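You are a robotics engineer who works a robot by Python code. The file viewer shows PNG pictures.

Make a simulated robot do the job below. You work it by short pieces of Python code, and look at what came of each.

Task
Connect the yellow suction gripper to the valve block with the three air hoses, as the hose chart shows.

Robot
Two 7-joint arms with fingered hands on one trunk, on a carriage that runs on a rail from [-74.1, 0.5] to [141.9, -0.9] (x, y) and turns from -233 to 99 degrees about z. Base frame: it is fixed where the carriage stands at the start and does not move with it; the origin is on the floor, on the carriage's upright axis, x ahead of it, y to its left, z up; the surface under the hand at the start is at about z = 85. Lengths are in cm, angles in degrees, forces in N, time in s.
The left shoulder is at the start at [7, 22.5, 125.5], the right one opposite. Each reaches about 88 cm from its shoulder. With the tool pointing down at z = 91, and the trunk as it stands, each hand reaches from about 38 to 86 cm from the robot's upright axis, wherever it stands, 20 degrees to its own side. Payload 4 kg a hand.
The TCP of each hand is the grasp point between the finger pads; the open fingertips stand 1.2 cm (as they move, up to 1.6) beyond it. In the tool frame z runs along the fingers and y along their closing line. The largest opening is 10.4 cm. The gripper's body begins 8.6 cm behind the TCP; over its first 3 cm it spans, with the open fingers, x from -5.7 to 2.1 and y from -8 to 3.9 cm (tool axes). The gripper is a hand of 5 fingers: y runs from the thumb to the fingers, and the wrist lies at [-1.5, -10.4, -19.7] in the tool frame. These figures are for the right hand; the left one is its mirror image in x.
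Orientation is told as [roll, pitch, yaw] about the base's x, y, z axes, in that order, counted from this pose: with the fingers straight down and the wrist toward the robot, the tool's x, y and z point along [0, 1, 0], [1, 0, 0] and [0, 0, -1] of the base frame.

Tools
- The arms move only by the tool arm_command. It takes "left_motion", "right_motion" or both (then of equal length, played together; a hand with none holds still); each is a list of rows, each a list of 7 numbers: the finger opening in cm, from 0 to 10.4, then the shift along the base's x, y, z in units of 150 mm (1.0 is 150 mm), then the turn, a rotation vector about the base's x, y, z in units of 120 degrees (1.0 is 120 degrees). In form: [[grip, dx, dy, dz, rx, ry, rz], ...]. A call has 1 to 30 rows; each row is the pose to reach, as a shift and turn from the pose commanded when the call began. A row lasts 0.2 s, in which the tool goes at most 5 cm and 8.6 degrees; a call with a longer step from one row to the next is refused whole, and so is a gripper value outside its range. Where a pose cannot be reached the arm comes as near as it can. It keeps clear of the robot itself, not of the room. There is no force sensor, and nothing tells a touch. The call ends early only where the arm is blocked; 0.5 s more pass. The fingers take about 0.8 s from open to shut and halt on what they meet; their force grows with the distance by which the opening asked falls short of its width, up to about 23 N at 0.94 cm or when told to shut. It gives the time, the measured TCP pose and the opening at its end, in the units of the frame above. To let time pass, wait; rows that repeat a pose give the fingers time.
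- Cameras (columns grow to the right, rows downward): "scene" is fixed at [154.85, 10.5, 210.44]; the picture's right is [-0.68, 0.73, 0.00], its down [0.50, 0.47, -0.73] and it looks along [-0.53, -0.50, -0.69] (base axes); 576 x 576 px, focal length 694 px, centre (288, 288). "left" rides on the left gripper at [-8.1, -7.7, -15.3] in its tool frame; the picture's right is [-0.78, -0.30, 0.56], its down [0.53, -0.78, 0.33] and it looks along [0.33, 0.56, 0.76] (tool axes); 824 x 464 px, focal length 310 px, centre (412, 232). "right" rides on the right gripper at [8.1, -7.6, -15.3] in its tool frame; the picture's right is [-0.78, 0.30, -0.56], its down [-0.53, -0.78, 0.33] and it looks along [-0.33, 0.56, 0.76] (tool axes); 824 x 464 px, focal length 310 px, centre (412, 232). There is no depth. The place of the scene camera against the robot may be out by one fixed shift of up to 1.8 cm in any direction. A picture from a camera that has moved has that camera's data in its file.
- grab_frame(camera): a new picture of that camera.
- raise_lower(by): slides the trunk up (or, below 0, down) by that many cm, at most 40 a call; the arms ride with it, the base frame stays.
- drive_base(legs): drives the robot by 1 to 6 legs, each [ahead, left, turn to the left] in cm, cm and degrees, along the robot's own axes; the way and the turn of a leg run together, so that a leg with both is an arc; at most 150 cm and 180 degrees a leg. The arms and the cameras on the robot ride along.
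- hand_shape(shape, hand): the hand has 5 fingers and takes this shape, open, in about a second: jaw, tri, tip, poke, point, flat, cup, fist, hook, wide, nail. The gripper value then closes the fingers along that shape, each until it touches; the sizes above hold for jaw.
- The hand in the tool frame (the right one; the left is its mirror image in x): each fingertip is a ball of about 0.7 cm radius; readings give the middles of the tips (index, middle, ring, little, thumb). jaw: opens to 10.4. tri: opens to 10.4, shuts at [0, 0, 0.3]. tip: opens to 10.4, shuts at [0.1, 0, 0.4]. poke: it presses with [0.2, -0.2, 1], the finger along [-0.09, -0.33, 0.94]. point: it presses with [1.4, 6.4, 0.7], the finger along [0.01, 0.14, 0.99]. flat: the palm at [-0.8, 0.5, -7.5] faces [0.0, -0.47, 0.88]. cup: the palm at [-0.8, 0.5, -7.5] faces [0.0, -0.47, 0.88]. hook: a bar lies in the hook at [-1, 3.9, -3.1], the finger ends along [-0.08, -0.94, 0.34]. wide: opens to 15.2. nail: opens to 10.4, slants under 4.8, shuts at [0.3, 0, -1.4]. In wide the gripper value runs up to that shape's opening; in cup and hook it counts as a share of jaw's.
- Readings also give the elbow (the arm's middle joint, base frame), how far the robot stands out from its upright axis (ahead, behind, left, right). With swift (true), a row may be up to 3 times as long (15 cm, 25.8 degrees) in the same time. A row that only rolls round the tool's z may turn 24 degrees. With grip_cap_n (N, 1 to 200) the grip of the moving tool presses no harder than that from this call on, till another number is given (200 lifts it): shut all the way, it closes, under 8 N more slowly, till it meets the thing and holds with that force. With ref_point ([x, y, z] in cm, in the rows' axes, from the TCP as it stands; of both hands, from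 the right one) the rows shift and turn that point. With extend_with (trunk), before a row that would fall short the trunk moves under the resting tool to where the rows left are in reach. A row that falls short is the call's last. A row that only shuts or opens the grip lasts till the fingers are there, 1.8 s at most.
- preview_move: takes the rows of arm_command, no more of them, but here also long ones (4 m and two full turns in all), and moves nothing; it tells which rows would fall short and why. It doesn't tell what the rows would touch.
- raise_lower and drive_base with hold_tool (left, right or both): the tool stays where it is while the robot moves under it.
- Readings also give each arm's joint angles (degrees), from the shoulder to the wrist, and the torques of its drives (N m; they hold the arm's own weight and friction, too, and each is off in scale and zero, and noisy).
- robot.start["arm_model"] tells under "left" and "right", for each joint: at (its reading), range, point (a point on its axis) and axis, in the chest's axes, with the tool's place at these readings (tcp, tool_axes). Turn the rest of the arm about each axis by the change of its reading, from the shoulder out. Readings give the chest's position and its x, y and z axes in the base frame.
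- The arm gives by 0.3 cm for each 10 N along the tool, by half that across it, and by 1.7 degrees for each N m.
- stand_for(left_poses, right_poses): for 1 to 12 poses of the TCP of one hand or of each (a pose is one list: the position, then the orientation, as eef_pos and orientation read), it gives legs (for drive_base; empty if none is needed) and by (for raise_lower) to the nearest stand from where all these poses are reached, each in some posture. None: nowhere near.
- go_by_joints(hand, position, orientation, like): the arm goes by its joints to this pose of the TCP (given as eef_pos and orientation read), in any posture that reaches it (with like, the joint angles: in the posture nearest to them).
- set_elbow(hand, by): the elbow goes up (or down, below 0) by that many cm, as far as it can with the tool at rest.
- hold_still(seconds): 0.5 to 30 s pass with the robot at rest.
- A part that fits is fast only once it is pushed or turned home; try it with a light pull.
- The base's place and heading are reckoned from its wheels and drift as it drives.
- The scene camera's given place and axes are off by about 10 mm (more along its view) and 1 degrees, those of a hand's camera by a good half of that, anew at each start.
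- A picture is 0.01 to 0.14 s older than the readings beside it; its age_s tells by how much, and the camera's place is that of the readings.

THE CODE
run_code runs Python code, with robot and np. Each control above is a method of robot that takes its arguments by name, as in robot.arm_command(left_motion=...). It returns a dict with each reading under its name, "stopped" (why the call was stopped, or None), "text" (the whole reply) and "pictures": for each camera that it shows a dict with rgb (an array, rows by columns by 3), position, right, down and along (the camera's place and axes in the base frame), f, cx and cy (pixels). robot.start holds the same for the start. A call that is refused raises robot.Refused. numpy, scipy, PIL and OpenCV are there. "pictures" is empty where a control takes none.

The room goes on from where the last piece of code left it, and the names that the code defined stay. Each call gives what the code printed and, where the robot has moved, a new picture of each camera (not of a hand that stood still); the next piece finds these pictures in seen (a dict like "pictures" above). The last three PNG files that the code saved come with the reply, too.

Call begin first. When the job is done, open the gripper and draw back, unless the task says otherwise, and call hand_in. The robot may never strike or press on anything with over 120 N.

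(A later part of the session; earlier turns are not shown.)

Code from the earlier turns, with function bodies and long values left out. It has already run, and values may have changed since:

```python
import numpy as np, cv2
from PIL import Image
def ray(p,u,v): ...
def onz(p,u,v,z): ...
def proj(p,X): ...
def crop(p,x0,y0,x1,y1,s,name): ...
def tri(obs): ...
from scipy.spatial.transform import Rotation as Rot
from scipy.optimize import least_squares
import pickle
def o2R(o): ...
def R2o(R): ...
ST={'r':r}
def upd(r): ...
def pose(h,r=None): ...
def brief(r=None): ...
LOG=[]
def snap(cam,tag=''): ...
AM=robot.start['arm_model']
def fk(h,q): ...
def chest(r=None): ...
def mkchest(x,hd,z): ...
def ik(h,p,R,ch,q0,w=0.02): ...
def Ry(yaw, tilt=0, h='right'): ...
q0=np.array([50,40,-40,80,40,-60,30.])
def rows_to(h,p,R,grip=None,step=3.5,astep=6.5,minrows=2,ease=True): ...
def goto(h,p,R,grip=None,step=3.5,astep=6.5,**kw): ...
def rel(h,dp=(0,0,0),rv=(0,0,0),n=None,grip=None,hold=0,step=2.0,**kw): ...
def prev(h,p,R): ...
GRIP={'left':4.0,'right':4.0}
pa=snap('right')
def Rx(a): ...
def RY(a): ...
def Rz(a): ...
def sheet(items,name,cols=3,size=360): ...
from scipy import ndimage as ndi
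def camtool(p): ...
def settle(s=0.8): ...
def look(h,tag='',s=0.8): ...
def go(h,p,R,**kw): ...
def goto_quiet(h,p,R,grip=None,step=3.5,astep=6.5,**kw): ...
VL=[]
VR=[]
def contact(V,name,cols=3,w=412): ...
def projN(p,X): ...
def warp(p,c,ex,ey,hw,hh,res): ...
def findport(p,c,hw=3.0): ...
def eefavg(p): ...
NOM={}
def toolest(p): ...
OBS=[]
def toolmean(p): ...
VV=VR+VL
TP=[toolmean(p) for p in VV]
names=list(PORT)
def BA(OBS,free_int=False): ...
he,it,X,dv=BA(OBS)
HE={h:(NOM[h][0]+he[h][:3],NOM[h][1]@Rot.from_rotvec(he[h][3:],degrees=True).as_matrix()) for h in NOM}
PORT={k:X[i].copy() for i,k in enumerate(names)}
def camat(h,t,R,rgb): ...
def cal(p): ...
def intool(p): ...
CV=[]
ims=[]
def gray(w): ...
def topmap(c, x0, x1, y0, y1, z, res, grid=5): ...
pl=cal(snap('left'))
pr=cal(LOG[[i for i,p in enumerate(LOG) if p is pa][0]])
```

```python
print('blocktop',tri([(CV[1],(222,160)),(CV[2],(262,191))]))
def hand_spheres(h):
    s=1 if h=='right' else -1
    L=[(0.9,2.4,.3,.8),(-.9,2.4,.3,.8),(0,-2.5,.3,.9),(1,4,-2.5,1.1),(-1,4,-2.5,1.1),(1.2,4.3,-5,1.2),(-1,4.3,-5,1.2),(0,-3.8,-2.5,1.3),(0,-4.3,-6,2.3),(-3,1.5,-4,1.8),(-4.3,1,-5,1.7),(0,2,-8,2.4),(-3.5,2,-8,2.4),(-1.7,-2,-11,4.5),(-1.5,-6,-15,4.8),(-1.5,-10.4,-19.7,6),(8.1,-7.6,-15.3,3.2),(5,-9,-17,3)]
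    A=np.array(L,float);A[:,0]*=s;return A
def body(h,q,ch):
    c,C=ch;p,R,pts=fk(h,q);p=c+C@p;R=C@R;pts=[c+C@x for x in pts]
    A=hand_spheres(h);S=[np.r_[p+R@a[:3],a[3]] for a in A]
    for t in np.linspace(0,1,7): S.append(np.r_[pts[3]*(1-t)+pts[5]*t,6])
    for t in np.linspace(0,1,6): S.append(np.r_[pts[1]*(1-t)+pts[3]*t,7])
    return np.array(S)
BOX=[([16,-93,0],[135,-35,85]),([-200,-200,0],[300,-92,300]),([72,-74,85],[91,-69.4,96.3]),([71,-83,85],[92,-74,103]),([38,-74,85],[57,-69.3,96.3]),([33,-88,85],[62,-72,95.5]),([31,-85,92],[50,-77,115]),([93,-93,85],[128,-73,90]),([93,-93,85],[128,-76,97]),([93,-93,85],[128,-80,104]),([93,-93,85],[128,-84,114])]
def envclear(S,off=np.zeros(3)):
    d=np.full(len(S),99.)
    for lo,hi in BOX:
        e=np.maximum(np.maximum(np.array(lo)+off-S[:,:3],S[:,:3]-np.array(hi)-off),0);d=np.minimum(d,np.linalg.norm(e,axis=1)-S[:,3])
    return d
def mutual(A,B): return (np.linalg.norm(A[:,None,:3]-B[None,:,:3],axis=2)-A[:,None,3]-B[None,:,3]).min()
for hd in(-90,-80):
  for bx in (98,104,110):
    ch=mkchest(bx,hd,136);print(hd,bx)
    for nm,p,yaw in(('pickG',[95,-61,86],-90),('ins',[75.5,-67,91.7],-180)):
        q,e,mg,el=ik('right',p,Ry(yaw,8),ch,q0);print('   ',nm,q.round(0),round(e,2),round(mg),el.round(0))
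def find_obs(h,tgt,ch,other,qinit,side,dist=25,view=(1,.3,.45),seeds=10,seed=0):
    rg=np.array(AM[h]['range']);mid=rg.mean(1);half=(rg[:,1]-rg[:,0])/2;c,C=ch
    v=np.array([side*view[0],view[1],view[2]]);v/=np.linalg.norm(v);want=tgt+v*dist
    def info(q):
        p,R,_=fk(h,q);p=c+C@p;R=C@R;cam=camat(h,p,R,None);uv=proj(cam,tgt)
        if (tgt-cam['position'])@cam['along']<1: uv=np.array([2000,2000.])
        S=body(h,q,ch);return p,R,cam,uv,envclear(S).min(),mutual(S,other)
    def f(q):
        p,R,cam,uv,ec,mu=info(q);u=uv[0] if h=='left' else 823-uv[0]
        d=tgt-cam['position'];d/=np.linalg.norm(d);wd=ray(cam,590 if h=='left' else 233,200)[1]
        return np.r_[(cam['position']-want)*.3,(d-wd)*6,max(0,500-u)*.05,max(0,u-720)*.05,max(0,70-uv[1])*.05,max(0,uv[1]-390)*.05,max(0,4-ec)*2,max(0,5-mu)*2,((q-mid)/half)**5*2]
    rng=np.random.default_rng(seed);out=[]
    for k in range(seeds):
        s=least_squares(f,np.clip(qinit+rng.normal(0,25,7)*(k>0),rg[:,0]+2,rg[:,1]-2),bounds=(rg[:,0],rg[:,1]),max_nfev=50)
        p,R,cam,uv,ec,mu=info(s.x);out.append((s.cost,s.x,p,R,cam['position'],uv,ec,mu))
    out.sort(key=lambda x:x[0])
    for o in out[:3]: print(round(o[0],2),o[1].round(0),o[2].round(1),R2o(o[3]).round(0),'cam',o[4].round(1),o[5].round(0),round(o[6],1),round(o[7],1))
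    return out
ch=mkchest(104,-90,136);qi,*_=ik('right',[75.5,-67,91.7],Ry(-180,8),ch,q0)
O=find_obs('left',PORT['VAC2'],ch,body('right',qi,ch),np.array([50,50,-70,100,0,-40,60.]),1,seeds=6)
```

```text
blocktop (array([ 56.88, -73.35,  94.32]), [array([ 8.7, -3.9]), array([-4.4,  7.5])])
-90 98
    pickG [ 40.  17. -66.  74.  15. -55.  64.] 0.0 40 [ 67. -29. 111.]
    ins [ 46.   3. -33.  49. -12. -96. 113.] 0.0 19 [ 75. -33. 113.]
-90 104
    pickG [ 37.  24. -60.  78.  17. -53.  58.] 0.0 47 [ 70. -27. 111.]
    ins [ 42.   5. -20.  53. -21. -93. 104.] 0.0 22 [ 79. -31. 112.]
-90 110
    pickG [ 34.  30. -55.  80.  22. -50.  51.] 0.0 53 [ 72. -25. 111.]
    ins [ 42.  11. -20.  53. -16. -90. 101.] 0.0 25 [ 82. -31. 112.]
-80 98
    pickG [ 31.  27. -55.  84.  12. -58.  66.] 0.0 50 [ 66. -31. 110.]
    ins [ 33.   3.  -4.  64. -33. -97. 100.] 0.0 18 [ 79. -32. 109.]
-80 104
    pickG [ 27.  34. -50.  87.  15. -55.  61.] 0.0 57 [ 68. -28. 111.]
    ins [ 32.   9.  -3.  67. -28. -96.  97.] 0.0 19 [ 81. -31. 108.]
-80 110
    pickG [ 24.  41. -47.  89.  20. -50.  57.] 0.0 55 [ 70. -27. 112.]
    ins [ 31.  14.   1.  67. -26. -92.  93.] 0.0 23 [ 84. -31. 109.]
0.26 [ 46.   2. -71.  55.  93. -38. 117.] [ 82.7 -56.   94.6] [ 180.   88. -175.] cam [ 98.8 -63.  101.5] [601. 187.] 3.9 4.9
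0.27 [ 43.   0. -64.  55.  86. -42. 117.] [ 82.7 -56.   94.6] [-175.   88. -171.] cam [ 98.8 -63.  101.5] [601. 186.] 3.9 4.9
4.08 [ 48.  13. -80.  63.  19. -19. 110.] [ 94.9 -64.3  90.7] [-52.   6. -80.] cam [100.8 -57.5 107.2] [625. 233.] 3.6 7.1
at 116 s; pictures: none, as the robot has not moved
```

```python
def meas(h,r=None):
    r=r or ST['r'];t,R=pose(h,r);c,C=chest(r);t3,R3,_=fk(h,r[h+'_joint angles'])
    return (t+c+C@t3)/2,Rot.from_matrix([R,C@R3]).mean().as_matrix()
CMD={}
def resync(h=None):
    for k in ([h] if h else ['left','right']): CMD[k]=[*meas(k),1]
def learn(h):
    t,R=meas(h);p,Q,n=CMD[h];rv=Rot.from_matrix(R@Q.T).as_rotvec()
    if np.linalg.norm(t-p)>0.6 or np.degrees(np.linalg.norm(rv))>1.5: print(h,'pose differs',(t-p).round(2),np.degrees(rv).round(1));return False
    n=min(n+1,8);CMD[h]=[p+(t-p)/n,Rot.from_rotvec(rv/n).as_matrix()@Q,n];return True
def mv(h,p=None,R=None,grip=None,step=3.0,astep=6.0,free=True,hold=0,s=0.6,**kw):
    if grip is not None: GRIP[h]=grip
    p0,Q0,nn=CMD[h];p=p0.copy() if p is None else np.array(p,float);R=Q0 if R is None else R
    dp=p-p0;rv=Rot.from_matrix(R@Q0.T).as_rotvec(degrees=True)
    n=max(1,int(np.ceil(np.linalg.norm(dp)/step)),int(np.ceil(np.linalg.norm(rv)/astep)));k0=0
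    while k0<n:
        k1=min(n,k0+30-hold)
        rows=[[float(x) for x in [GRIP[h],*(dp*(k-k0)/n/15),*(rv*(k-k0)/n/120)]] for k in range(k0+1,k1+1)]
        if k1==n: rows+=[rows[-1]]*hold
        r=upd(robot.arm_command(**{h+'_motion':rows},**kw));k0=k1
        if r['stopped']:
            print('STOPPED',r['stopped']);settle(.6);resync(h);return False
    CMD[h]=[p,R,nn]
    if s: settle(s)
    if free:
        if not learn(h): resync(h);return False
    return True
def mvr(h,dp,**kw): return mv(h,CMD[h][0]+np.array(dp,float),**kw)
resync()
mv('right',[48,-46,114],Ry(-90));mv('left',[95,-44,118],Ry(-90))
r=upd(robot.drive_base(legs=[[0,42,0]]));settle();resync();brief()
def locate(h,use=None,verbose=True):
    c=cal(snap(h));out={}
    for k in (use or PORT):
        f=findport(c,PORT[k],2.6)
        if f and f[1]>0.85:
            out[k]=f[0]
            if verbose: print(k,round(f[1],2),(f[2]-PORT[k]).round(2))
    return c,out
c,o=locate('right')
```

```text
left [137.38, -43.92, 117.88] [0.1, 0.0, -89.6] gap 4.05 q [60.6, 88.9, -55.6, 135.5, 65.2, -69.1, 50.9]
right [90.28, -46.25, 114.41] [0.0, -0.1, -89.7] gap 4.01 q [54.1, 42.3, -54.1, 135.3, 39.4, -104.9, 68.5]
stopped None t 123.8 base [103.9, -0.85, -89.8] chest [104.04, -0.67, 135.47]
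BLOW 0.93 [-0.12  0.   -0.05]
at 124 s; pictures: scene, right, left
```

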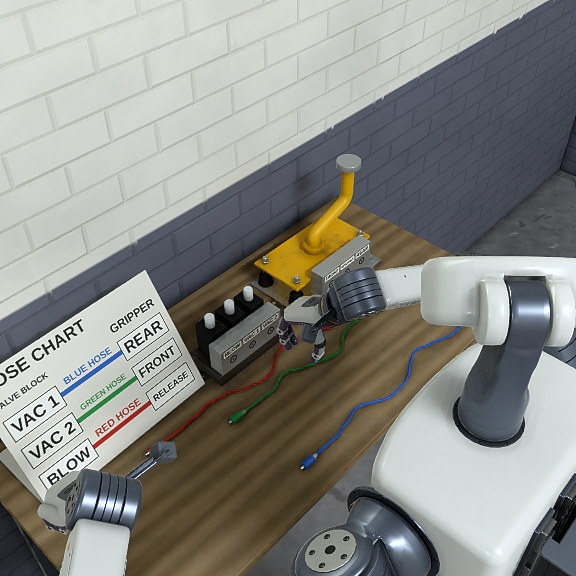

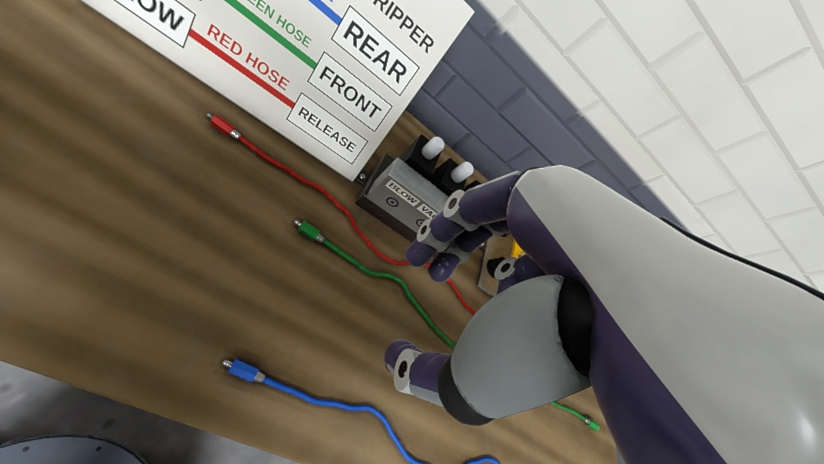

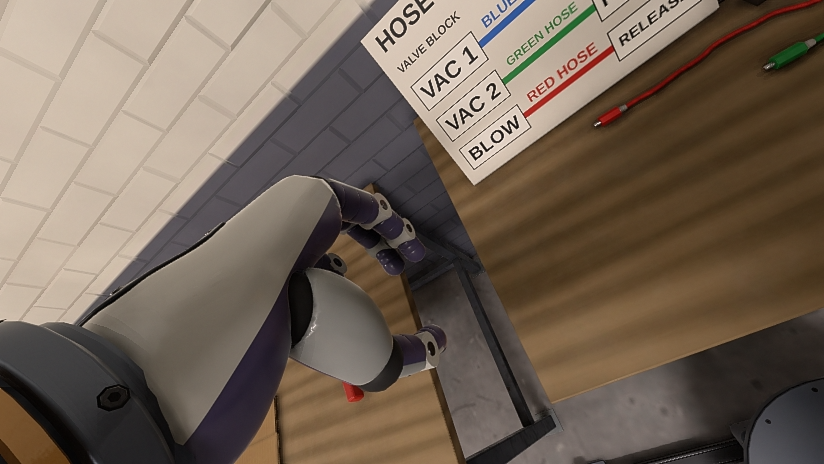

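```python
PL=dict(L=2.8,rc=0.866,nl=0.95,nr=0.3)
def plugR(x): return Rot.from_euler('ZYX',x[3:6],degrees=True).as_matrix()   # yaw, pitch(+ = nose down), roll
def hexv(x,L=None,rc=None):
    L=L or PL['L'];rc=rc or PL['rc'];a=np.radians(np.arange(6)*60);R=plugR(x)
    ring=np.c_[np.zeros(6),rc*np.cos(a),rc*np.sin(a)]
    return np.vstack([ring,ring-[L,0,0]])@R.T+x[:3]
def iscol(c,col):
    c=np.asarray(c,float)+3;R_,G_,B_=c[...,0],c[...,1],c[...,2]
    if col=='g': return (G_>1.3*R_)&(G_>1.25*B_)
    if col=='r': return (R_>2.1*G_)&(R_>2.0*B_)
    return (B_>1.65*R_)&(B_>1.2*G_)&(G_>1.1*R_)
def ispurple(c):
    c=np.asarray(c,float)+3;return (c[...,2]>1.04*c[...,1])&(c[...,0]>0.95*c[...,1])
def samp(rgb,uv): return np.stack([ndi.map_coordinates(rgb[...,k].astype(np.float32),[uv[...,1],uv[...,0]],order=1,mode='nearest') for k in range(3)],-1)
def axpts(x,s): return x[:3]+np.outer(s,plugR(x)[:,0])
def edges(c,x,col,rng=3.0,occ=(),dims=(None,None)):
    V=hexv(x,*dims);uv=projN(c,V);hull=cv2.convexHull(uv.astype(np.float32),returnPoints=False)[:,0];cen=uv.mean(0);out=[]
    z=(x[:3]-c['position'])@c['along'];k=c['f']/z
    blockers=[(projN(c,p),r*k) for p,r in zip(axpts(x,[.1,.35,.65,-3,-3.4,-3.8,-4.2]),[.38,.38,.38,.62,.58,.5,.45])]
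    for p,r in occ:
        zz=(p-c['position'])@c['along']
        if zz<z+0.5+1.4: blockers.append((projN(c,p),r*c['f']/zz))
    for a,b in zip(hull,np.roll(hull,-1)):
        d=uv[b]-uv[a];l=np.linalg.norm(d)
        if l<3: continue
        n=np.array([d[1],-d[0]])/l
        if n@(uv[a]-cen)<0:n=-n
        for t in np.linspace(1.2/l,1-1.2/l,max(2,int(l))):
            p=uv[a]+t*d
            if any(np.linalg.norm(p-q)<r for q,r in blockers):continue
            ss=np.arange(-rng-2.5,rng+2.51,.25);pr=samp(c['rgb'],p+ss[:,None]*n);m=iscol(pr,col)
            tr=[i for i in range(8,len(ss)-9) if m[i] and not m[i+1] and m[i-6:i].all() and not m[i+2:i+8].any()]
            if not tr: continue
            i=min(tr,key=lambda i:abs(ss[i]));ci=pr[i-7:i-4].mean(0);co=pr[i+6:i+9].mean(0)
            if ispurple(co):continue
            w=(pr[i-6:i+8]-co)@(ci-co)/((ci-co)@(ci-co));s0=ss[i-6]-.125+np.clip(w,0,1).sum()*.25
            out.append((a,b,p+s0*n,n))
    return out
def fitplug(cams,x0,col,prior=(2,2,2,20,20,20),occ=(),dims=False,verbose=True,rngs=(5,3,2,1.5)):
    x=np.r_[np.array(x0,float),PL['L'],PL['rc']];xp=x.copy();sg=np.r_[prior,[.5,.3] if dims else [1e-4,1e-4]]
    for rng in rngs:
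        E=[edges(c,x[:6],col,rng,occ,x[6:]) for c in cams]
        def f(y):
            V=hexv(y[:6],*y[6:]);o=[]
            for c,e in zip(cams,E):
                uv=projN(c,V)
                for a,b,p,n in e:
                    d=uv[b]-uv[a];o.append((d[0]*(p[1]-uv[a][1])-d[1]*(p[0]-uv[a][0]))/np.linalg.norm(d)/.4)
            return np.r_[o,(y-xp)/sg]
        s=least_squares(f,x,loss='soft_l1',x_scale=np.minimum(sg,[.1,.1,.1,2,2,2,.1,.1]));x=s.x
    if verbose: print('plug F',x[:3].round(2),'ypr',x[3:6].round(1),'dims',x[6:].round(2),'n',[len(e) for e in E],'rms px',(np.sqrt(np.mean(s.fun[:-8]**2))*.4).round(2))
    return x[:6]
def overlay(c,x,hw_cm=3.2,size=450,ports=(),cen=None,draw=True):
    cen=axpts(x,[-1.0])[0] if cen is None else np.array(cen);u,v=proj(c,cen);z=(cen-c['position'])@c['along'];hw=hw_cm*c['f']/z;s=size/(2*hw)
    M=np.array([[s,0,size/2-u*s],[0,s,size/2-v*s]]);im=cv2.warpAffine(c['rgb'],M,(size,size),flags=cv2.INTER_CUBIC)
    im=(255*(im/255.)**0.75).astype(np.uint8)
    T=lambda X:np.round((projN(c,X)*s+M[:,2])*16).astype(np.int32)
    if draw:
        cv2.polylines(im,[cv2.convexHull(T(hexv(x)))],True,(255,255,0),1,cv2.LINE_AA,4)
        R=plugR(x);sp=np.random.default_rng(0).normal(size=(300,3));sp/=np.linalg.norm(sp,axis=1)[:,None]
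        a=np.linspace(0,6.28,20);N=np.vstack([sp*PL['nr']+[PL['nl']-PL['nr'],0,0],np.c_[a*0,np.cos(a),np.sin(a)]*PL['nr']])@R.T+x[:3]
        cv2.polylines(im,[cv2.convexHull(T(N))],True,(0,255,255),1,cv2.LINE_AA,4)
        for k in ports:
            a=np.linspace(0,6.28,30);cv2.polylines(im,[T(PORT[k]+np.c_[np.cos(a),a*0,np.sin(a)]*1.0)],True,(255,0,255),1,cv2.LINE_AA,4)
    return im
def show(ims,name,cols=None):
    cols=cols or len(ims);ims=list(ims)
    while len(ims)%cols: ims.append(np.zeros_like(ims[0]))
    Image.fromarray(np.vstack([np.hstack(ims[i:i+cols]) for i in range(0,len(ims),cols)])).save(name)
cs=[CV[i] for i in (0,1,3,10,11,12)]
x=fitplug(cs,[42.2,-63.85,85.75,177,0,0],'r',dims=True)
show([overlay(c,x,size=380) for c in cs],'a.png',3)
views=[]
for p,R in [([78,-56,100],Rx(-20)@Ry(-90)),([76,-56,100],Ry(-70)),([90,-59,94],Ry(-90,8))]:
    mv('right',p,R);c,o=locate('right');views.append((c,o))
```

```text
plug F [ 42.17 -64.02  85.41] ypr [178.    2.    5.5] dims [2.85 0.9 ] n [69, 83, 61, 99, 79, 85] rms px 0.28
VAC2 0.93 [-0.02  0.   -0.05]
VAC1 0.94 [-0.03  0.   -0.04]
BLOW 0.94 [-0.02  0.   -0.03]
VAC1 0.93 [-0.06  0.   -0.14]
BLOW 0.94 [-0.04  0.   -0.14]
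at 131 s; pictures: scene, right, a.png
```

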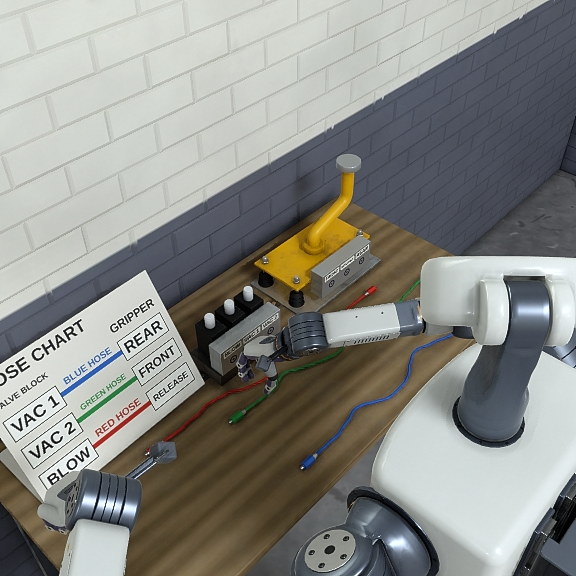

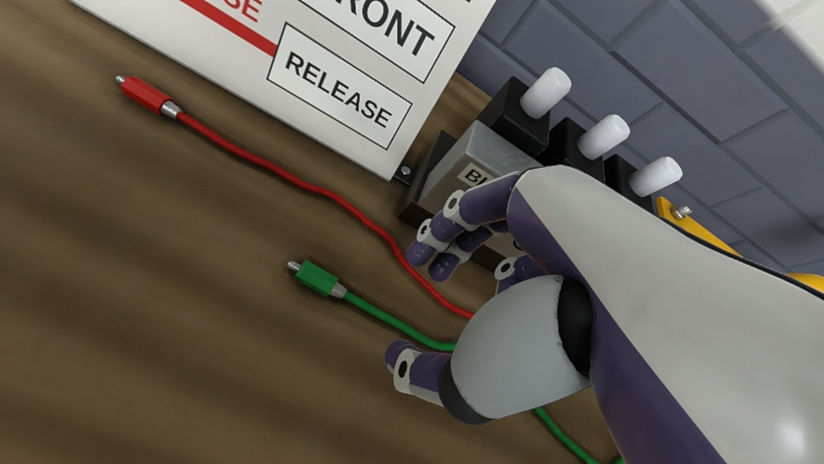

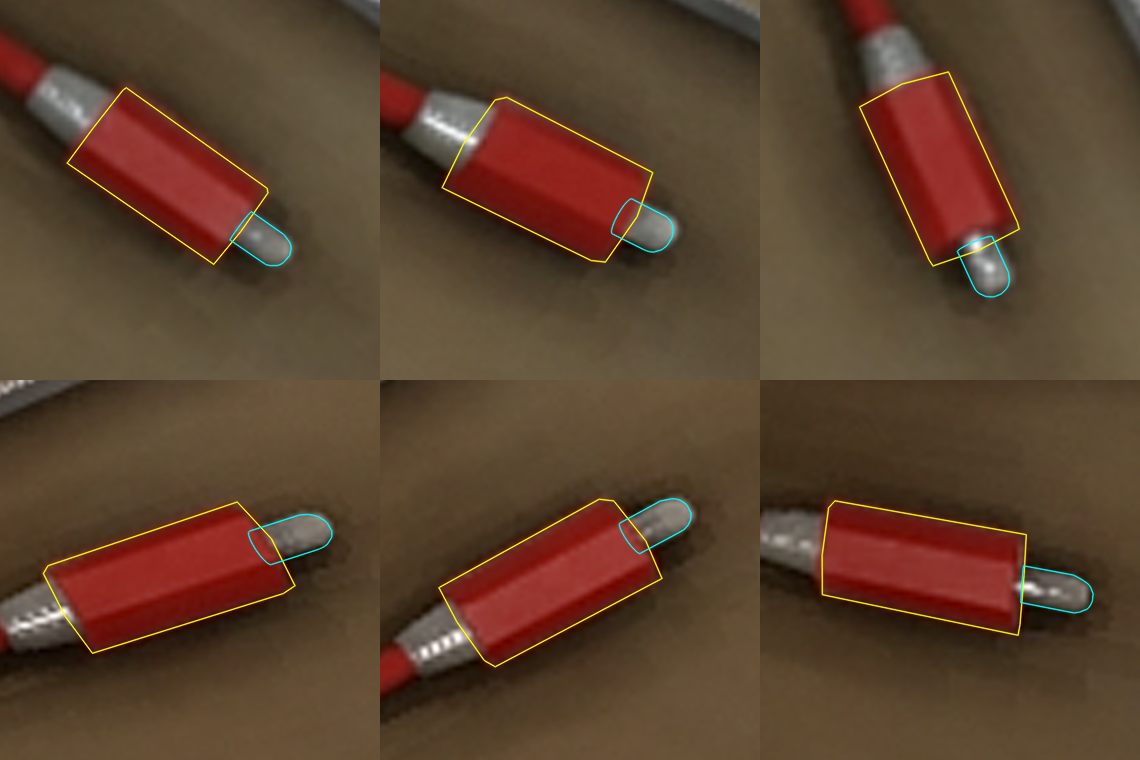

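```python
PL.update(L=2.82,rc=0.885,nl=0.97)
cs=[views[1][0],views[2][0],CV[16],CV[18],CV[20],CV[7]]
xg=fitplug(cs,[96.4,-61.2,85.5,-2,0,0],'g')
xg2=fitplug([views[2][0]],xg,'g',prior=(2,2,.02,20,1,3))
show([overlay(c,xg,size=380) for c in cs],'a.png',3)
ch=chest()
qi,*_=ik('right',[94.6,-61,86],Ry(-90,8),ch,np.array(ST['r']['right_joint angles']))
brief()
O=find_obs('left',np.array([95,-61,86.]),ch,body('right',qi,ch),np.array(ST['r']['left_joint angles']),1,dist=27,view=(1,0.05,.65),seeds=4)
```

```text
plug F [ 96.81 -61.05  85.4 ] ypr [-4.2  0.4  4.9] dims [2.82 0.88] n [76, 82, 59, 44, 38, 118] rms px 0.8
plug F [ 96.81 -60.94  85.41] ypr [-4.4  1.   5.2] dims [2.82 0.89] n [90] rms px 0.17
left [137.48, -43.91, 117.88] [0.1, 0.0, -89.6] gap 4.05 q [60.6, 88.9, -55.6, 135.5, 65.2, -69.1, 50.9]
right [90.16, -58.98, 94.16] [7.9, 0.0, -90.0] gap 4.01 q [43.5, 38.5, -64.8, 97.4, 27.0, -60.7, 62.5]
stopped None t 131.0 base [103.91, -0.85, -89.8] chest [103.92, -0.65, 135.47]
0.34 [ 42.  34. -66.  82.  96. -64. 115.] [106.2 -48.9  93.7] [42. 77. 34.] cam [118.8 -60.1 102.2] [621. 184.] 3.9 5.0
0.34 [ 41.  34. -64.  83.  95. -64. 116.] [106.2 -48.8  93.7] [42. 77. 34.] cam [118.8 -60.  102.2] [620. 184.] 3.9 5.0
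0.35 [ 43.  34. -67.  83.  96. -63. 116.] [106.3 -48.9  93.6] [38. 77. 30.] cam [118.8 -60.  102.4] [618. 186.] 3.9 5.0
at 131 s; pictures: a.png
```

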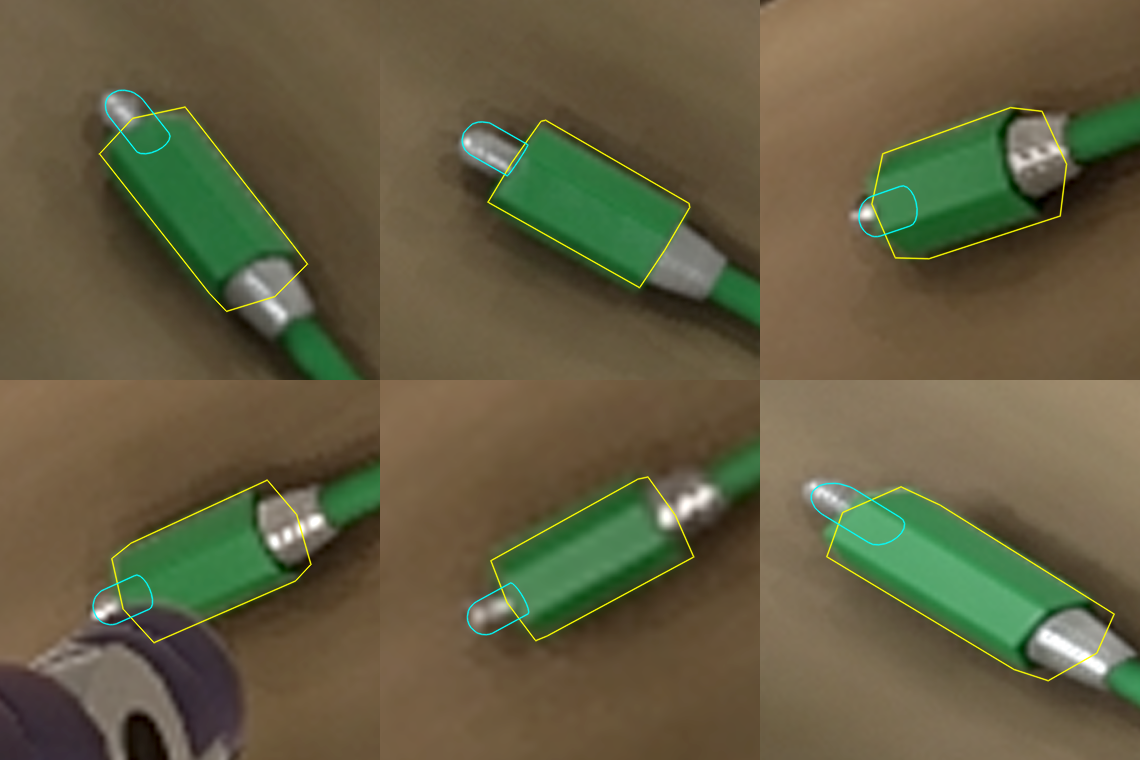

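```python
def pathcheck(h,p,R,n=12,verbose=True):
    oh='left' if h=='right' else 'right';ch=chest();other=body(oh,ST['r'][oh+'_joint angles'],ch)
    p0,Q0,_=CMD[h];rv=Rot.from_matrix(R@Q0.T).as_rotvec();q=np.array(ST['r'][h+'_joint angles']);w=[]
    for t in np.linspace(0,1,n+1)[1:]:
        q,e,mg,el=ik(h,p0+(np.array(p)-p0)*t,Rot.from_rotvec(rv*t).as_matrix()@Q0,ch,q);S=body(h,q,ch);w.append((e,mg,envclear(S).min(),mutual(S,other)))
    w=np.array(w)
    if verbose: print(h,'ikerr',w[:,0].max().round(2),'margin',w[:,1].min().round(0),'env',w[:,2].min().round(1),'other',w[:,3].min().round(1),'q',q.round(0))
    return w
Robs=O[0][3];pobs=O[0][2]+[2,0,2.5]
w=pathcheck('left',pobs,Robs)
if w[:,0].max()<.3 and w[:,2].min()>3:
    mv('left',pobs,Robs,grip=2.0)
    x=xg2;ax=plugR(x)[:,0];ax[2]=0;ax/=np.linalg.norm(ax)
    Rg=Ry(-90+x[3],8);G=x[:3]-1.75*ax;pg=G-Rg@np.array([0,-0.05,0.35]);print(pg)
    mv('right',pg+[0,0,2.5],Rg,grip=3.2)
    brief();cl=cal(snap('left'));cr=cal(snap('right'))
    x=fitplug([cl,cr],xg2,'g')
    show([overlay(cl,x,7,600),overlay(cr,x,5,600)],'a.png')
```

```text
left ikerr 0.0 margin 11.0 env 6.4 other 12.5 q [ 43.  37. -64.  86.  97. -66. 117.]
[ 95.01 -60.85  85.75]
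left [108.05, -48.65, 96.32] [41.6, 76.8, 33.9] gap 2.03 q [39.4, 35.9, -58.4, 86.8, 93.5, -69.4, 117.4]
right [94.85, -61.02, 88.53] [7.9, -0.1, -94.2] gap 3.22 q [41.7, 27.1, -66.8, 84.4, 18.0, -58.6, 68.6]
stopped None t 137.9 base [103.9, -0.85, -89.8] chest [103.91, -0.64, 135.48]
plug F [ 96.72 -60.88  85.88] ypr [-1.9 -5.6  6. ] dims [2.82 0.88] n [66, 102] rms px 0.91
at 138 s; pictures: scene, right, left, a.png
```

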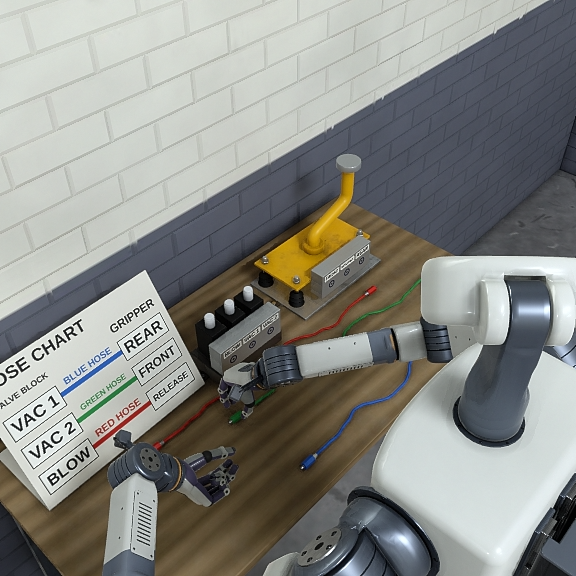

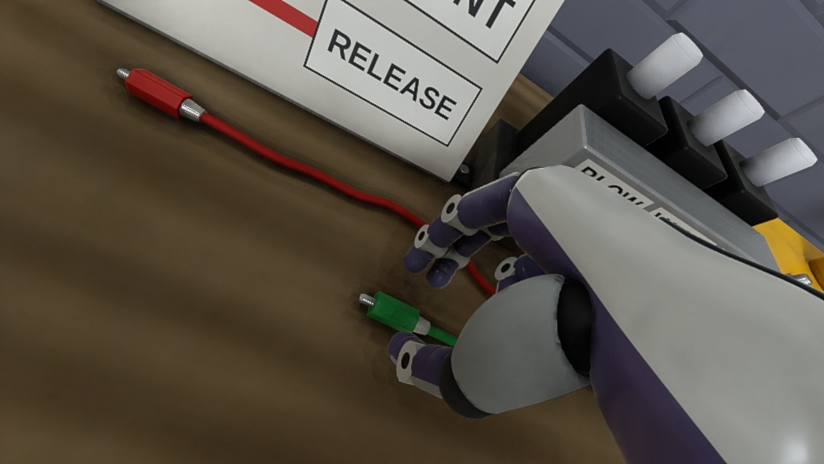

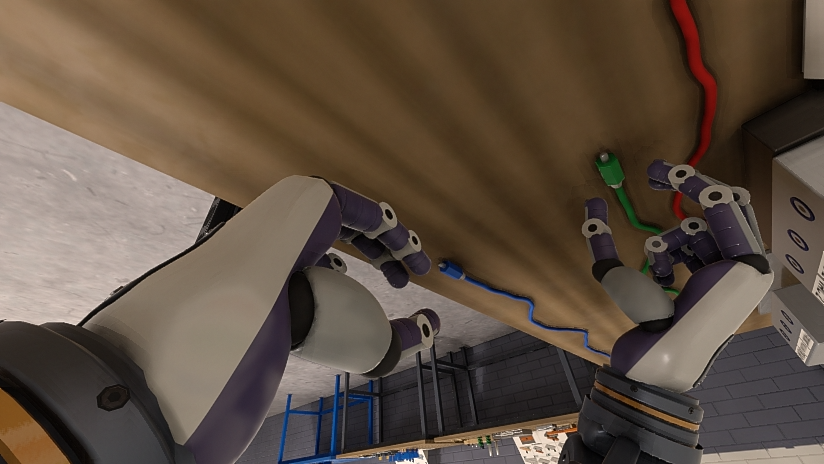

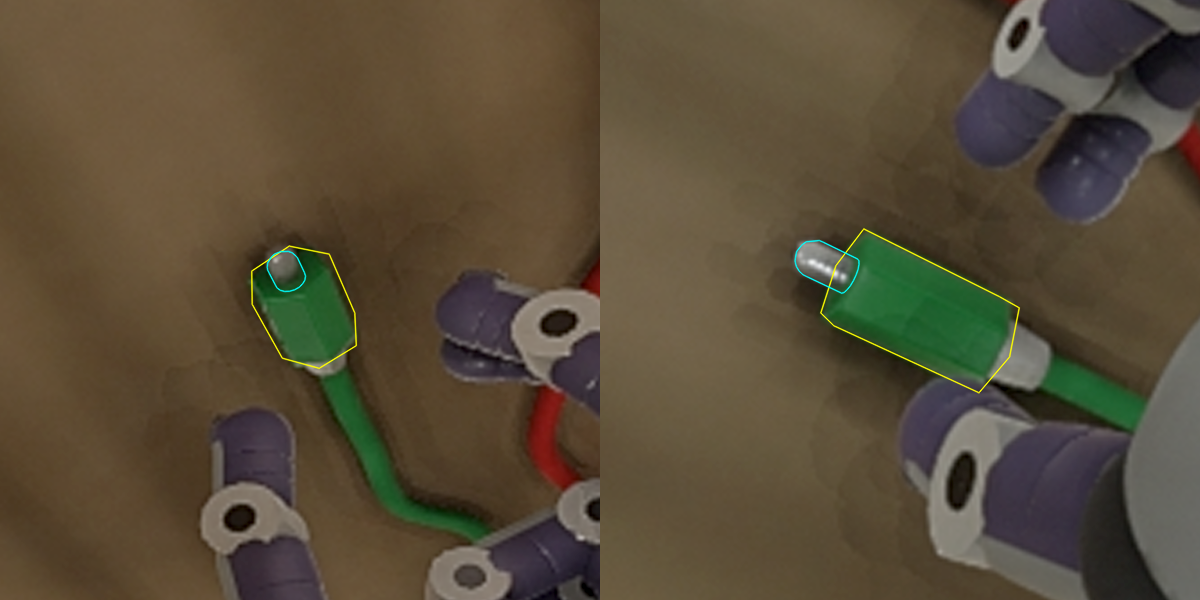

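```python
for k in PORT:
    f=findport(cl,PORT[k],2.6)
    if f: print(k,round(f[1],2),(f[0]-proj(cl,PORT[k])).round(2),(f[2]-PORT[k]).round(2))
for c in (cl,cr):
    print(c['cam'],c['t'],CMD[c['cam']][0],[e[0].round(2) for e in toolest(LOG[-2 if c is cl else -1])])
    for z in (85.45,85.65,85.85):
        x0=xg2.copy();x0[2]=z;x0[4]=0;fitplug([c],x0,'g',prior=(2,2,.002,20,.1,5))
def tips(h,t=None,R=None):
    if t is None:t,R=meas(h)
    return np.array(ST['r'][h+'_fingertips'])[[0,1,4]]@R.T+t
im=overlay(cl,xg2,9,900,cen=[95,-62,90]);u,v=proj(cl,[95,-62,90]);z=(np.array([95,-62,90])-cl['position'])@cl['along'];s=900/(2*9*cl['f']/z)
for T in tips('right',cr['t'],cr['R']):
    uv=(proj(cl,T)-[u,v])*s+450;cv2.circle(im,(int(uv[0]),int(uv[1])),int(.7*cl['f']/((T-cl['position'])@cl['along'])*s),(255,255,0),1)
Image.fromarray(im).save('a.png')
# knuckles of the index finger, on the plane x_tool=1.1
t,R=cr['t'],cr['R']
for uv in [(681,174),(716,197),(731,190),(761,264),(774,266),(746,192),(594,228),(583,228),(592,270)]:
    o,d=ray(cl,*uv);o=R.T@(o-t);d=R.T@d;print(uv,(o+d*(1.1-o[0])/d[0]).round(1))
```

```text
REAR 0.58 [-0.27  0.84] [-0.84  0.   -0.03]
RELEASE 0.6 [-0.52  0.65] [-0.79  0.   -0.08]
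FRONT 0.59 [-0.37  0.83] [-0.67  0.   -0.04]
VAC2 0.76 [-0.71  1.4 ] [-0.55  0.   -0.06]
VAC1 0.8 [-0.85  1.96] [-0.56  0.   -0.06]
BLOW 0.79 [-1.03  2.3 ] [-0.48  0.   -0.06]
left [108.11 -48.64  96.28] [108.15 -48.76  96.22] [array([108.05, -48.65,  96.32]), array([108.19, -48.61,  96.25]), array([108.1 , -48.66,  96.27])]
plug F [ 96.31 -60.93  85.45] ypr [-3.5 -0.1 25.2] dims [2.82 0.88] n [75] rms px 0.46
plug F [ 96.58 -60.86  85.65] ypr [-2.4 -0.  20.3] dims [2.82 0.88] n [73] rms px 0.56
plug F [ 96.81 -60.85  85.85] ypr [-2.4 -0.  19.2] dims [2.82 0.88] n [71] rms px 0.61
right [ 94.89 -60.97  88.44] [ 94.98 -60.88  88.3 ] [array([ 94.85, -61.02,  88.53]), array([ 94.99, -60.95,  88.31]), array([ 94.82, -60.93,  88.49])]
plug F [ 96.67 -61.02  85.45] ypr [-3.6  0.   3.3] dims [2.82 0.88] n [103] rms px 0.26
plug F [ 96.72 -60.96  85.65] ypr [-3.7 -0.   4.8] dims [2.82 0.88] n [104] rms px 0.35
plug F [ 96.77 -60.89  85.85] ypr [-3.7 -0.   6.2] dims [2.82 0.88] n [102] rms px 0.36
(681, 174) [ 1.1  3.1 -0.8]
(716, 197) [ 1.1  3.8 -3.3]
(731, 190) [ 1.1  4.6 -3.3]
(761, 264) [ 1.1  3.3 -8.1]
(774, 266) [ 1.1  3.7 -8.4]
(746, 192) [ 1.1  5.1 -3.8]
(594, 228) [ 1.1 -3.4 -1.9]
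(583, 228) [ 1.1 -4.1 -1.6]
(592, 270) [ 1.1 -4.9 -5. ]
at 138 s; pictures: a.png
```

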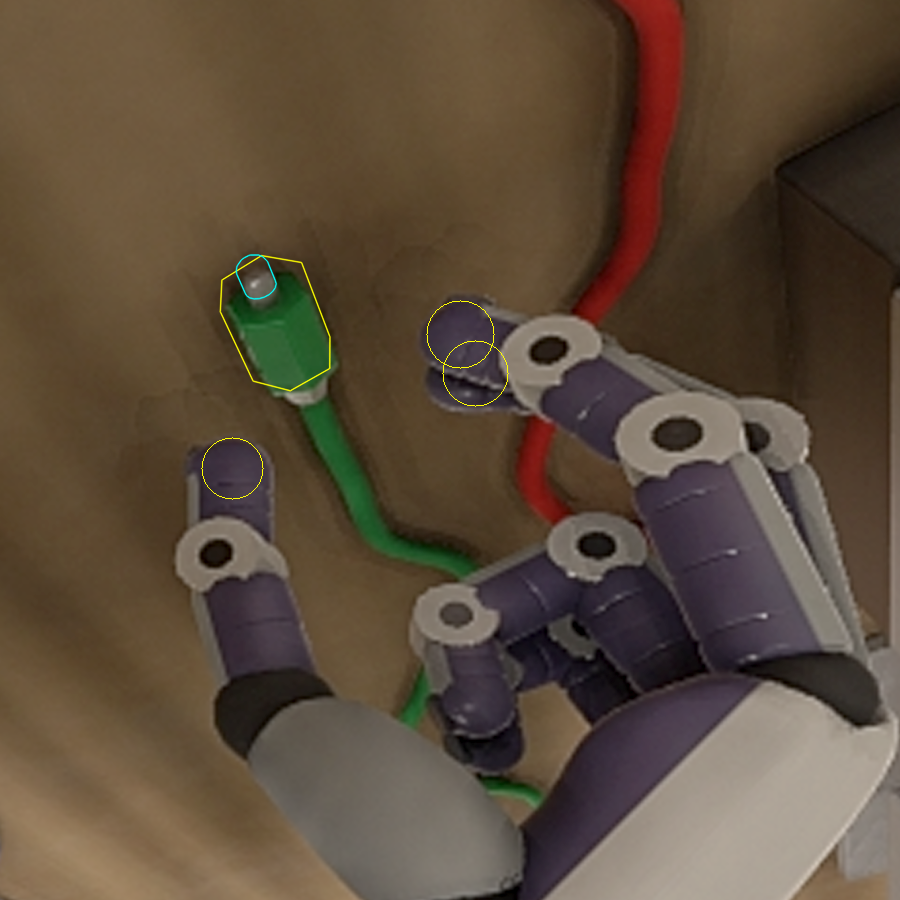

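```python
F=np.array([96.77,-60.92,85.8]);yw=-3.8;ax=Rz(yw)@[1,0,0]
Rg=Ry(-90+yw,8);G=F-1.75*ax+[0,0,.05];pg=G-Rg@np.array([0,-0.05,0.37])
mv('right',pg,Rg,step=0.8);print(meas('right')[0],pg,tips('right'))
c1=cal(snap('left'));c2=cal(snap('right'))
def setgrip(h,gs,**kw):
    GRIP[h]=gs[-1];r=upd(robot.arm_command(**{h+'_motion':[[float(g),0,0,0,0,0,0] for g in gs]},**kw));settle(.6);r=ST['r']
    print('gap',r[h+'_finger_gap'],np.array(r[h+'_fingertips'])[[0,1,4]].tolist())
setgrip('right',[2.6,2.1,1.7,1.3,0.8,0,0])
c3=cal(snap('left'));c4=cal(snap('right'))
x=np.r_[F,yw,0,0]
show([overlay(c,x,4.5,550) for c in (c1,c2,c3,c4)],'a.png',2)
```

```text
[ 94.97 -60.76  86.34] [ 94.97 -60.85  86.22] [[ 95.77 -63.05  86.03]
 [ 94.01 -63.06  85.9 ]
 [ 95.12 -58.37  86.03]]
gap 1.43 [[0.91, 1.32, 0.39], [-0.92, 1.39, 0.37], [0.09, -1.12, 0.21]]
at 142 s; pictures: scene, right, a.png
```

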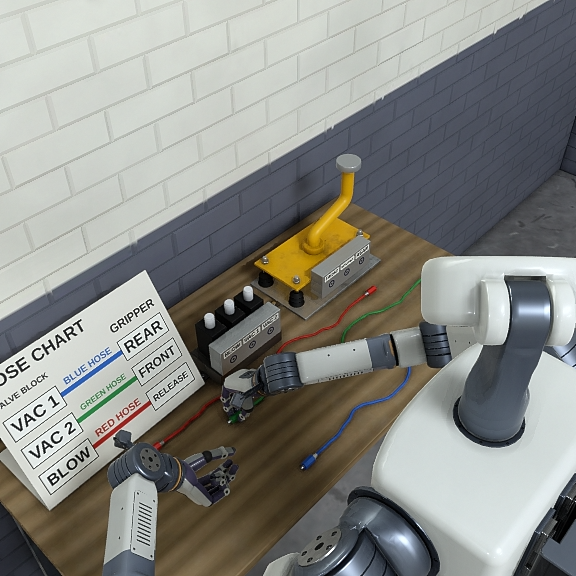

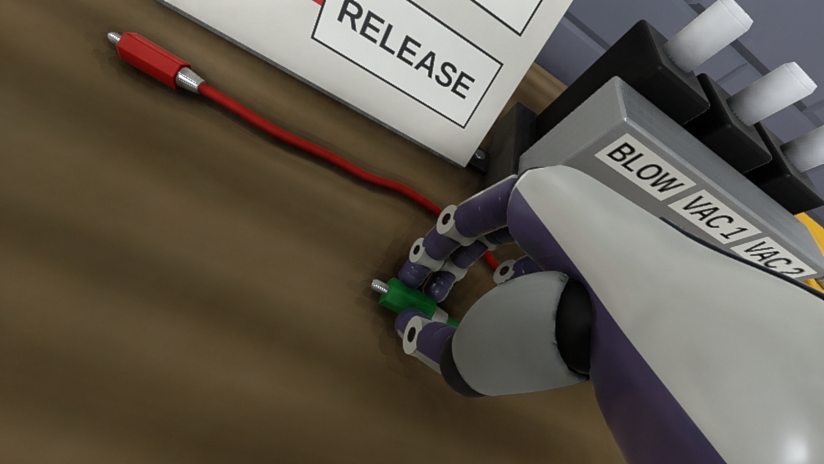

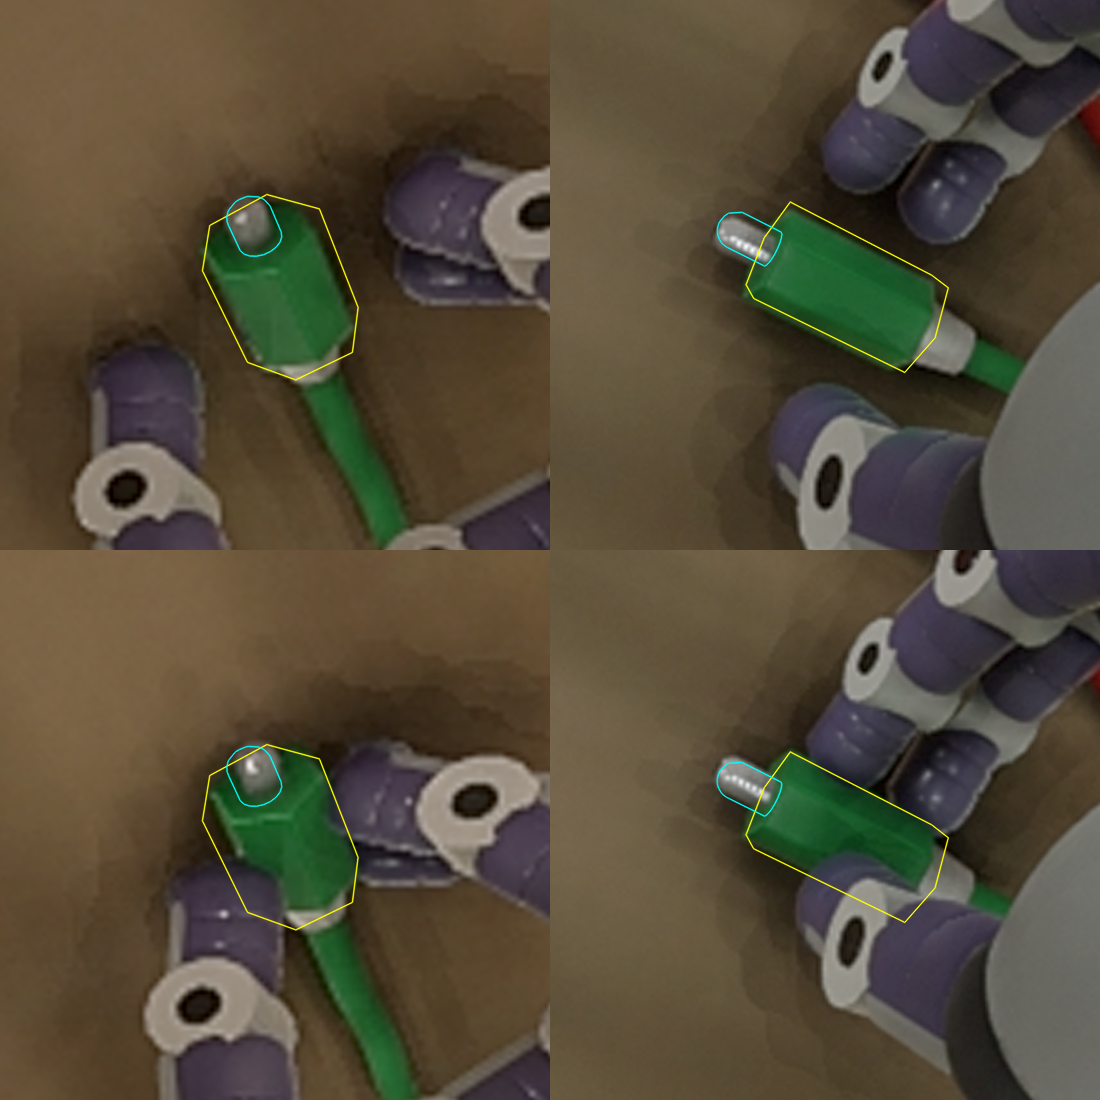

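```python
mvr('right',[0,0,4],step=0.6)
print(ST['r']['right_finger_gap'],np.array(ST['r']['right_fingertips'])[[0,1,4]].tolist())
c3=cal(snap('left'));c4=cal(snap('right'))
def occl(h,t,R):
    T=np.array(ST['r'][h+'_fingertips']);o=[]
    for k,r_,d in((0,.85,[0,.75,-.66]),(1,.85,[0,.75,-.66]),(4,1.0,[0,-.35,-.94])):
        for s in (0,.7,1.4,2.1,2.8): o.append((t+R@(T[k]+s*np.array(d)),r_+0.08*s))
    return o
x=fitplug([c3,c4],np.r_[F+[0,0,4],yw,0,0],'g',occ=occl('right',c4['t'],c4['R']),dims=True)
show([overlay(c,x,4.5,550,draw=d) for d in (False,True) for c in (c3,c4)],'a.png',2)
def x2tool(x,t,R): return np.r_[R.T@(x[:3]-t),Rot.from_matrix(R.T@plugR(x)).as_euler('ZYX',degrees=True)]
def x2world(x,t,R): return np.r_[t+R@x[:3],Rot.from_matrix(R@plugR(x)).as_euler('ZYX',degrees=True)]
print(x2tool(x,c4['t'],c4['R']))
```

```text
0.01 [[0.93, -0.11, 0.2], [-0.98, -0.64, -0.15], [0.25, 1.26, -0.44]]
plug F [ 96.92 -60.61  89.53] ypr [-34.5   7.4   4.7] dims [2.82 0.89] n [5, 2] rms px 0.11
[   1.9    -0.36    0.93   31.48  -14.28 -179.46]
at 145 s; pictures: scene, right, a.png
```

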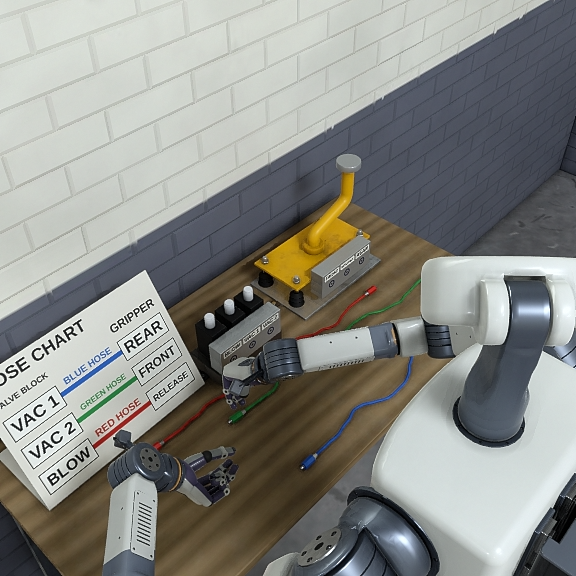

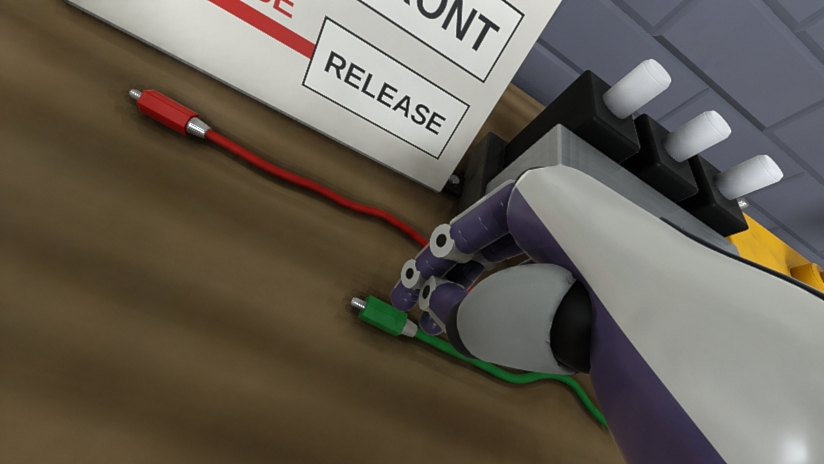

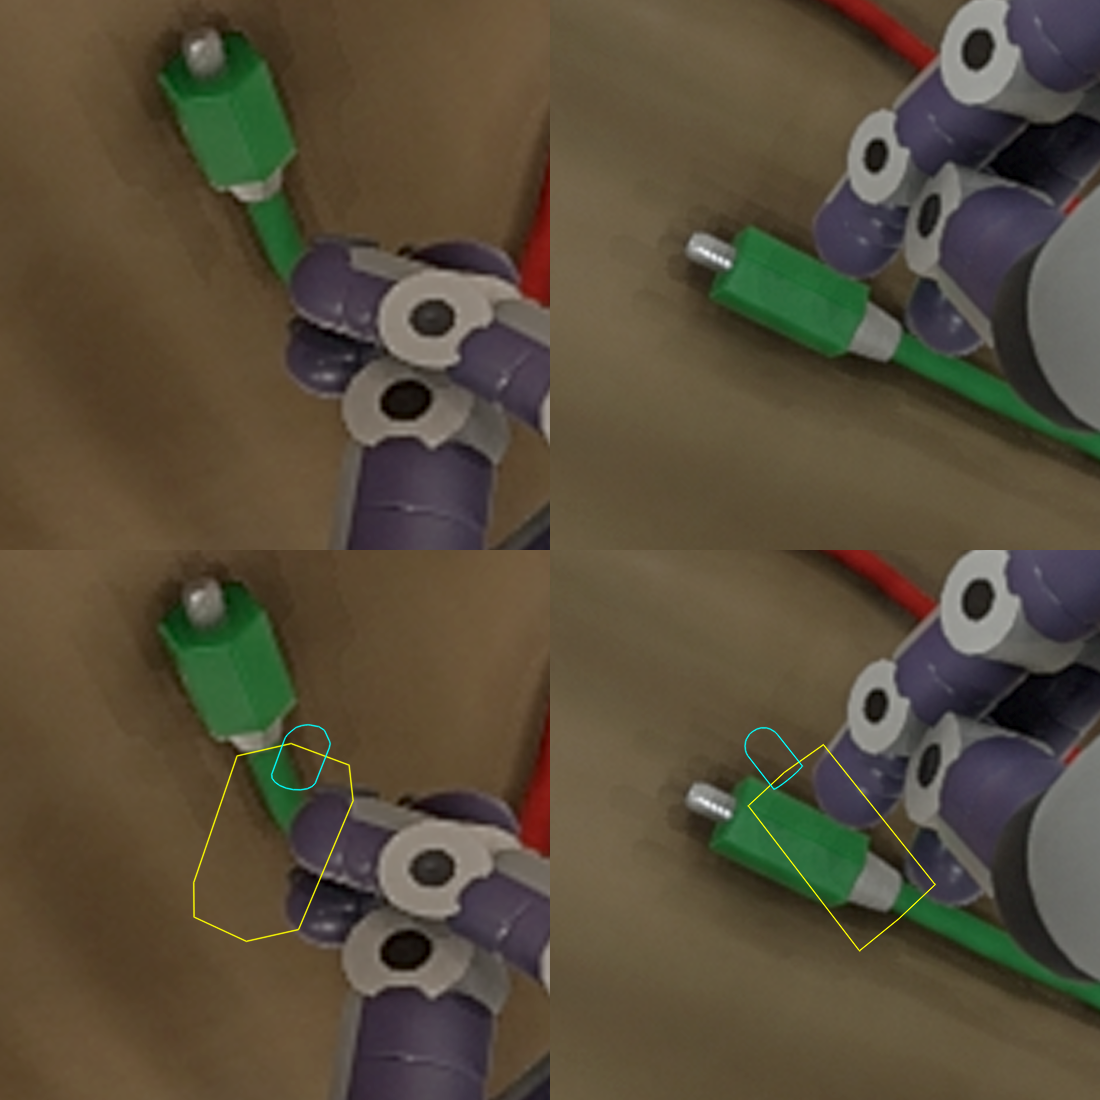

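```python
setgrip('right',[1,2,3,3])
xa=fitplug([c1,c2],np.r_[F,yw,0,0],'g',dims=True,occ=occl('right',c2['t'],c2['R'])[:0])
c5=cal(snap('left'));c6=cal(snap('right'))
xb=fitplug([c5,c6],np.r_[F,yw,0,0],'g',dims=True)
xc=fitplug([c3,c4],xb,'g',dims=True)
PL0=dict(PL);PL.update(L=2.8,rc=.83)
show([overlay(c,x,2.6,400,draw=d) for d in (False,True) for c,x in ((c1,xa),(c5,xb),(c6,xb))],'a.png',3)
PL.update(PL0)
# table height from the wood grain, wide baseline
for c0 in ([103,-60],[100,-55],[104,-63]):
    zs=np.arange(84,86.1,.05);sc=[]
    for z in zs:
        A=gray(warp(c5,[*c0,z],[1,0,0],[0,1,0],2.5,2.5,.06));B=gray(warp(c6,[*c0,z],[1,0,0],[0,1,0],2.5,2.5,.06));sc.append(np.corrcoef(A.ravel(),B.ravel())[0,1])
    print(c0,zs[np.argmax(sc)],max(sc))
```

```text
gap 1.55 [[0.76, 0.28, -0.08], [-0.99, 0.03, -0.89], [0.11, 0.77, -0.7]]
plug F [ 96.79 -60.86  85.68] ypr [ -2.9  -2.2 -32.5] dims [2.85 0.82] n [69, 122] rms px 0.44
plug F [ 96.78 -60.95  85.78] ypr [ -3.9  -2.6 -30.9] dims [2.83 0.81] n [68, 104] rms px 0.28
plug F [ 96.79 -60.94  85.79] ypr [ -3.8  -2.5 -31.6] dims [2.82 0.82] n [68, 88] rms px 0.33
[103, -60] 85.04999999999994 0.9748643573695845
[100, -55] 85.04999999999994 0.950051970919815
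[104, -63] 85.09999999999994 0.9567651544999739
at 163 s; pictures: scene, right, a.png
```

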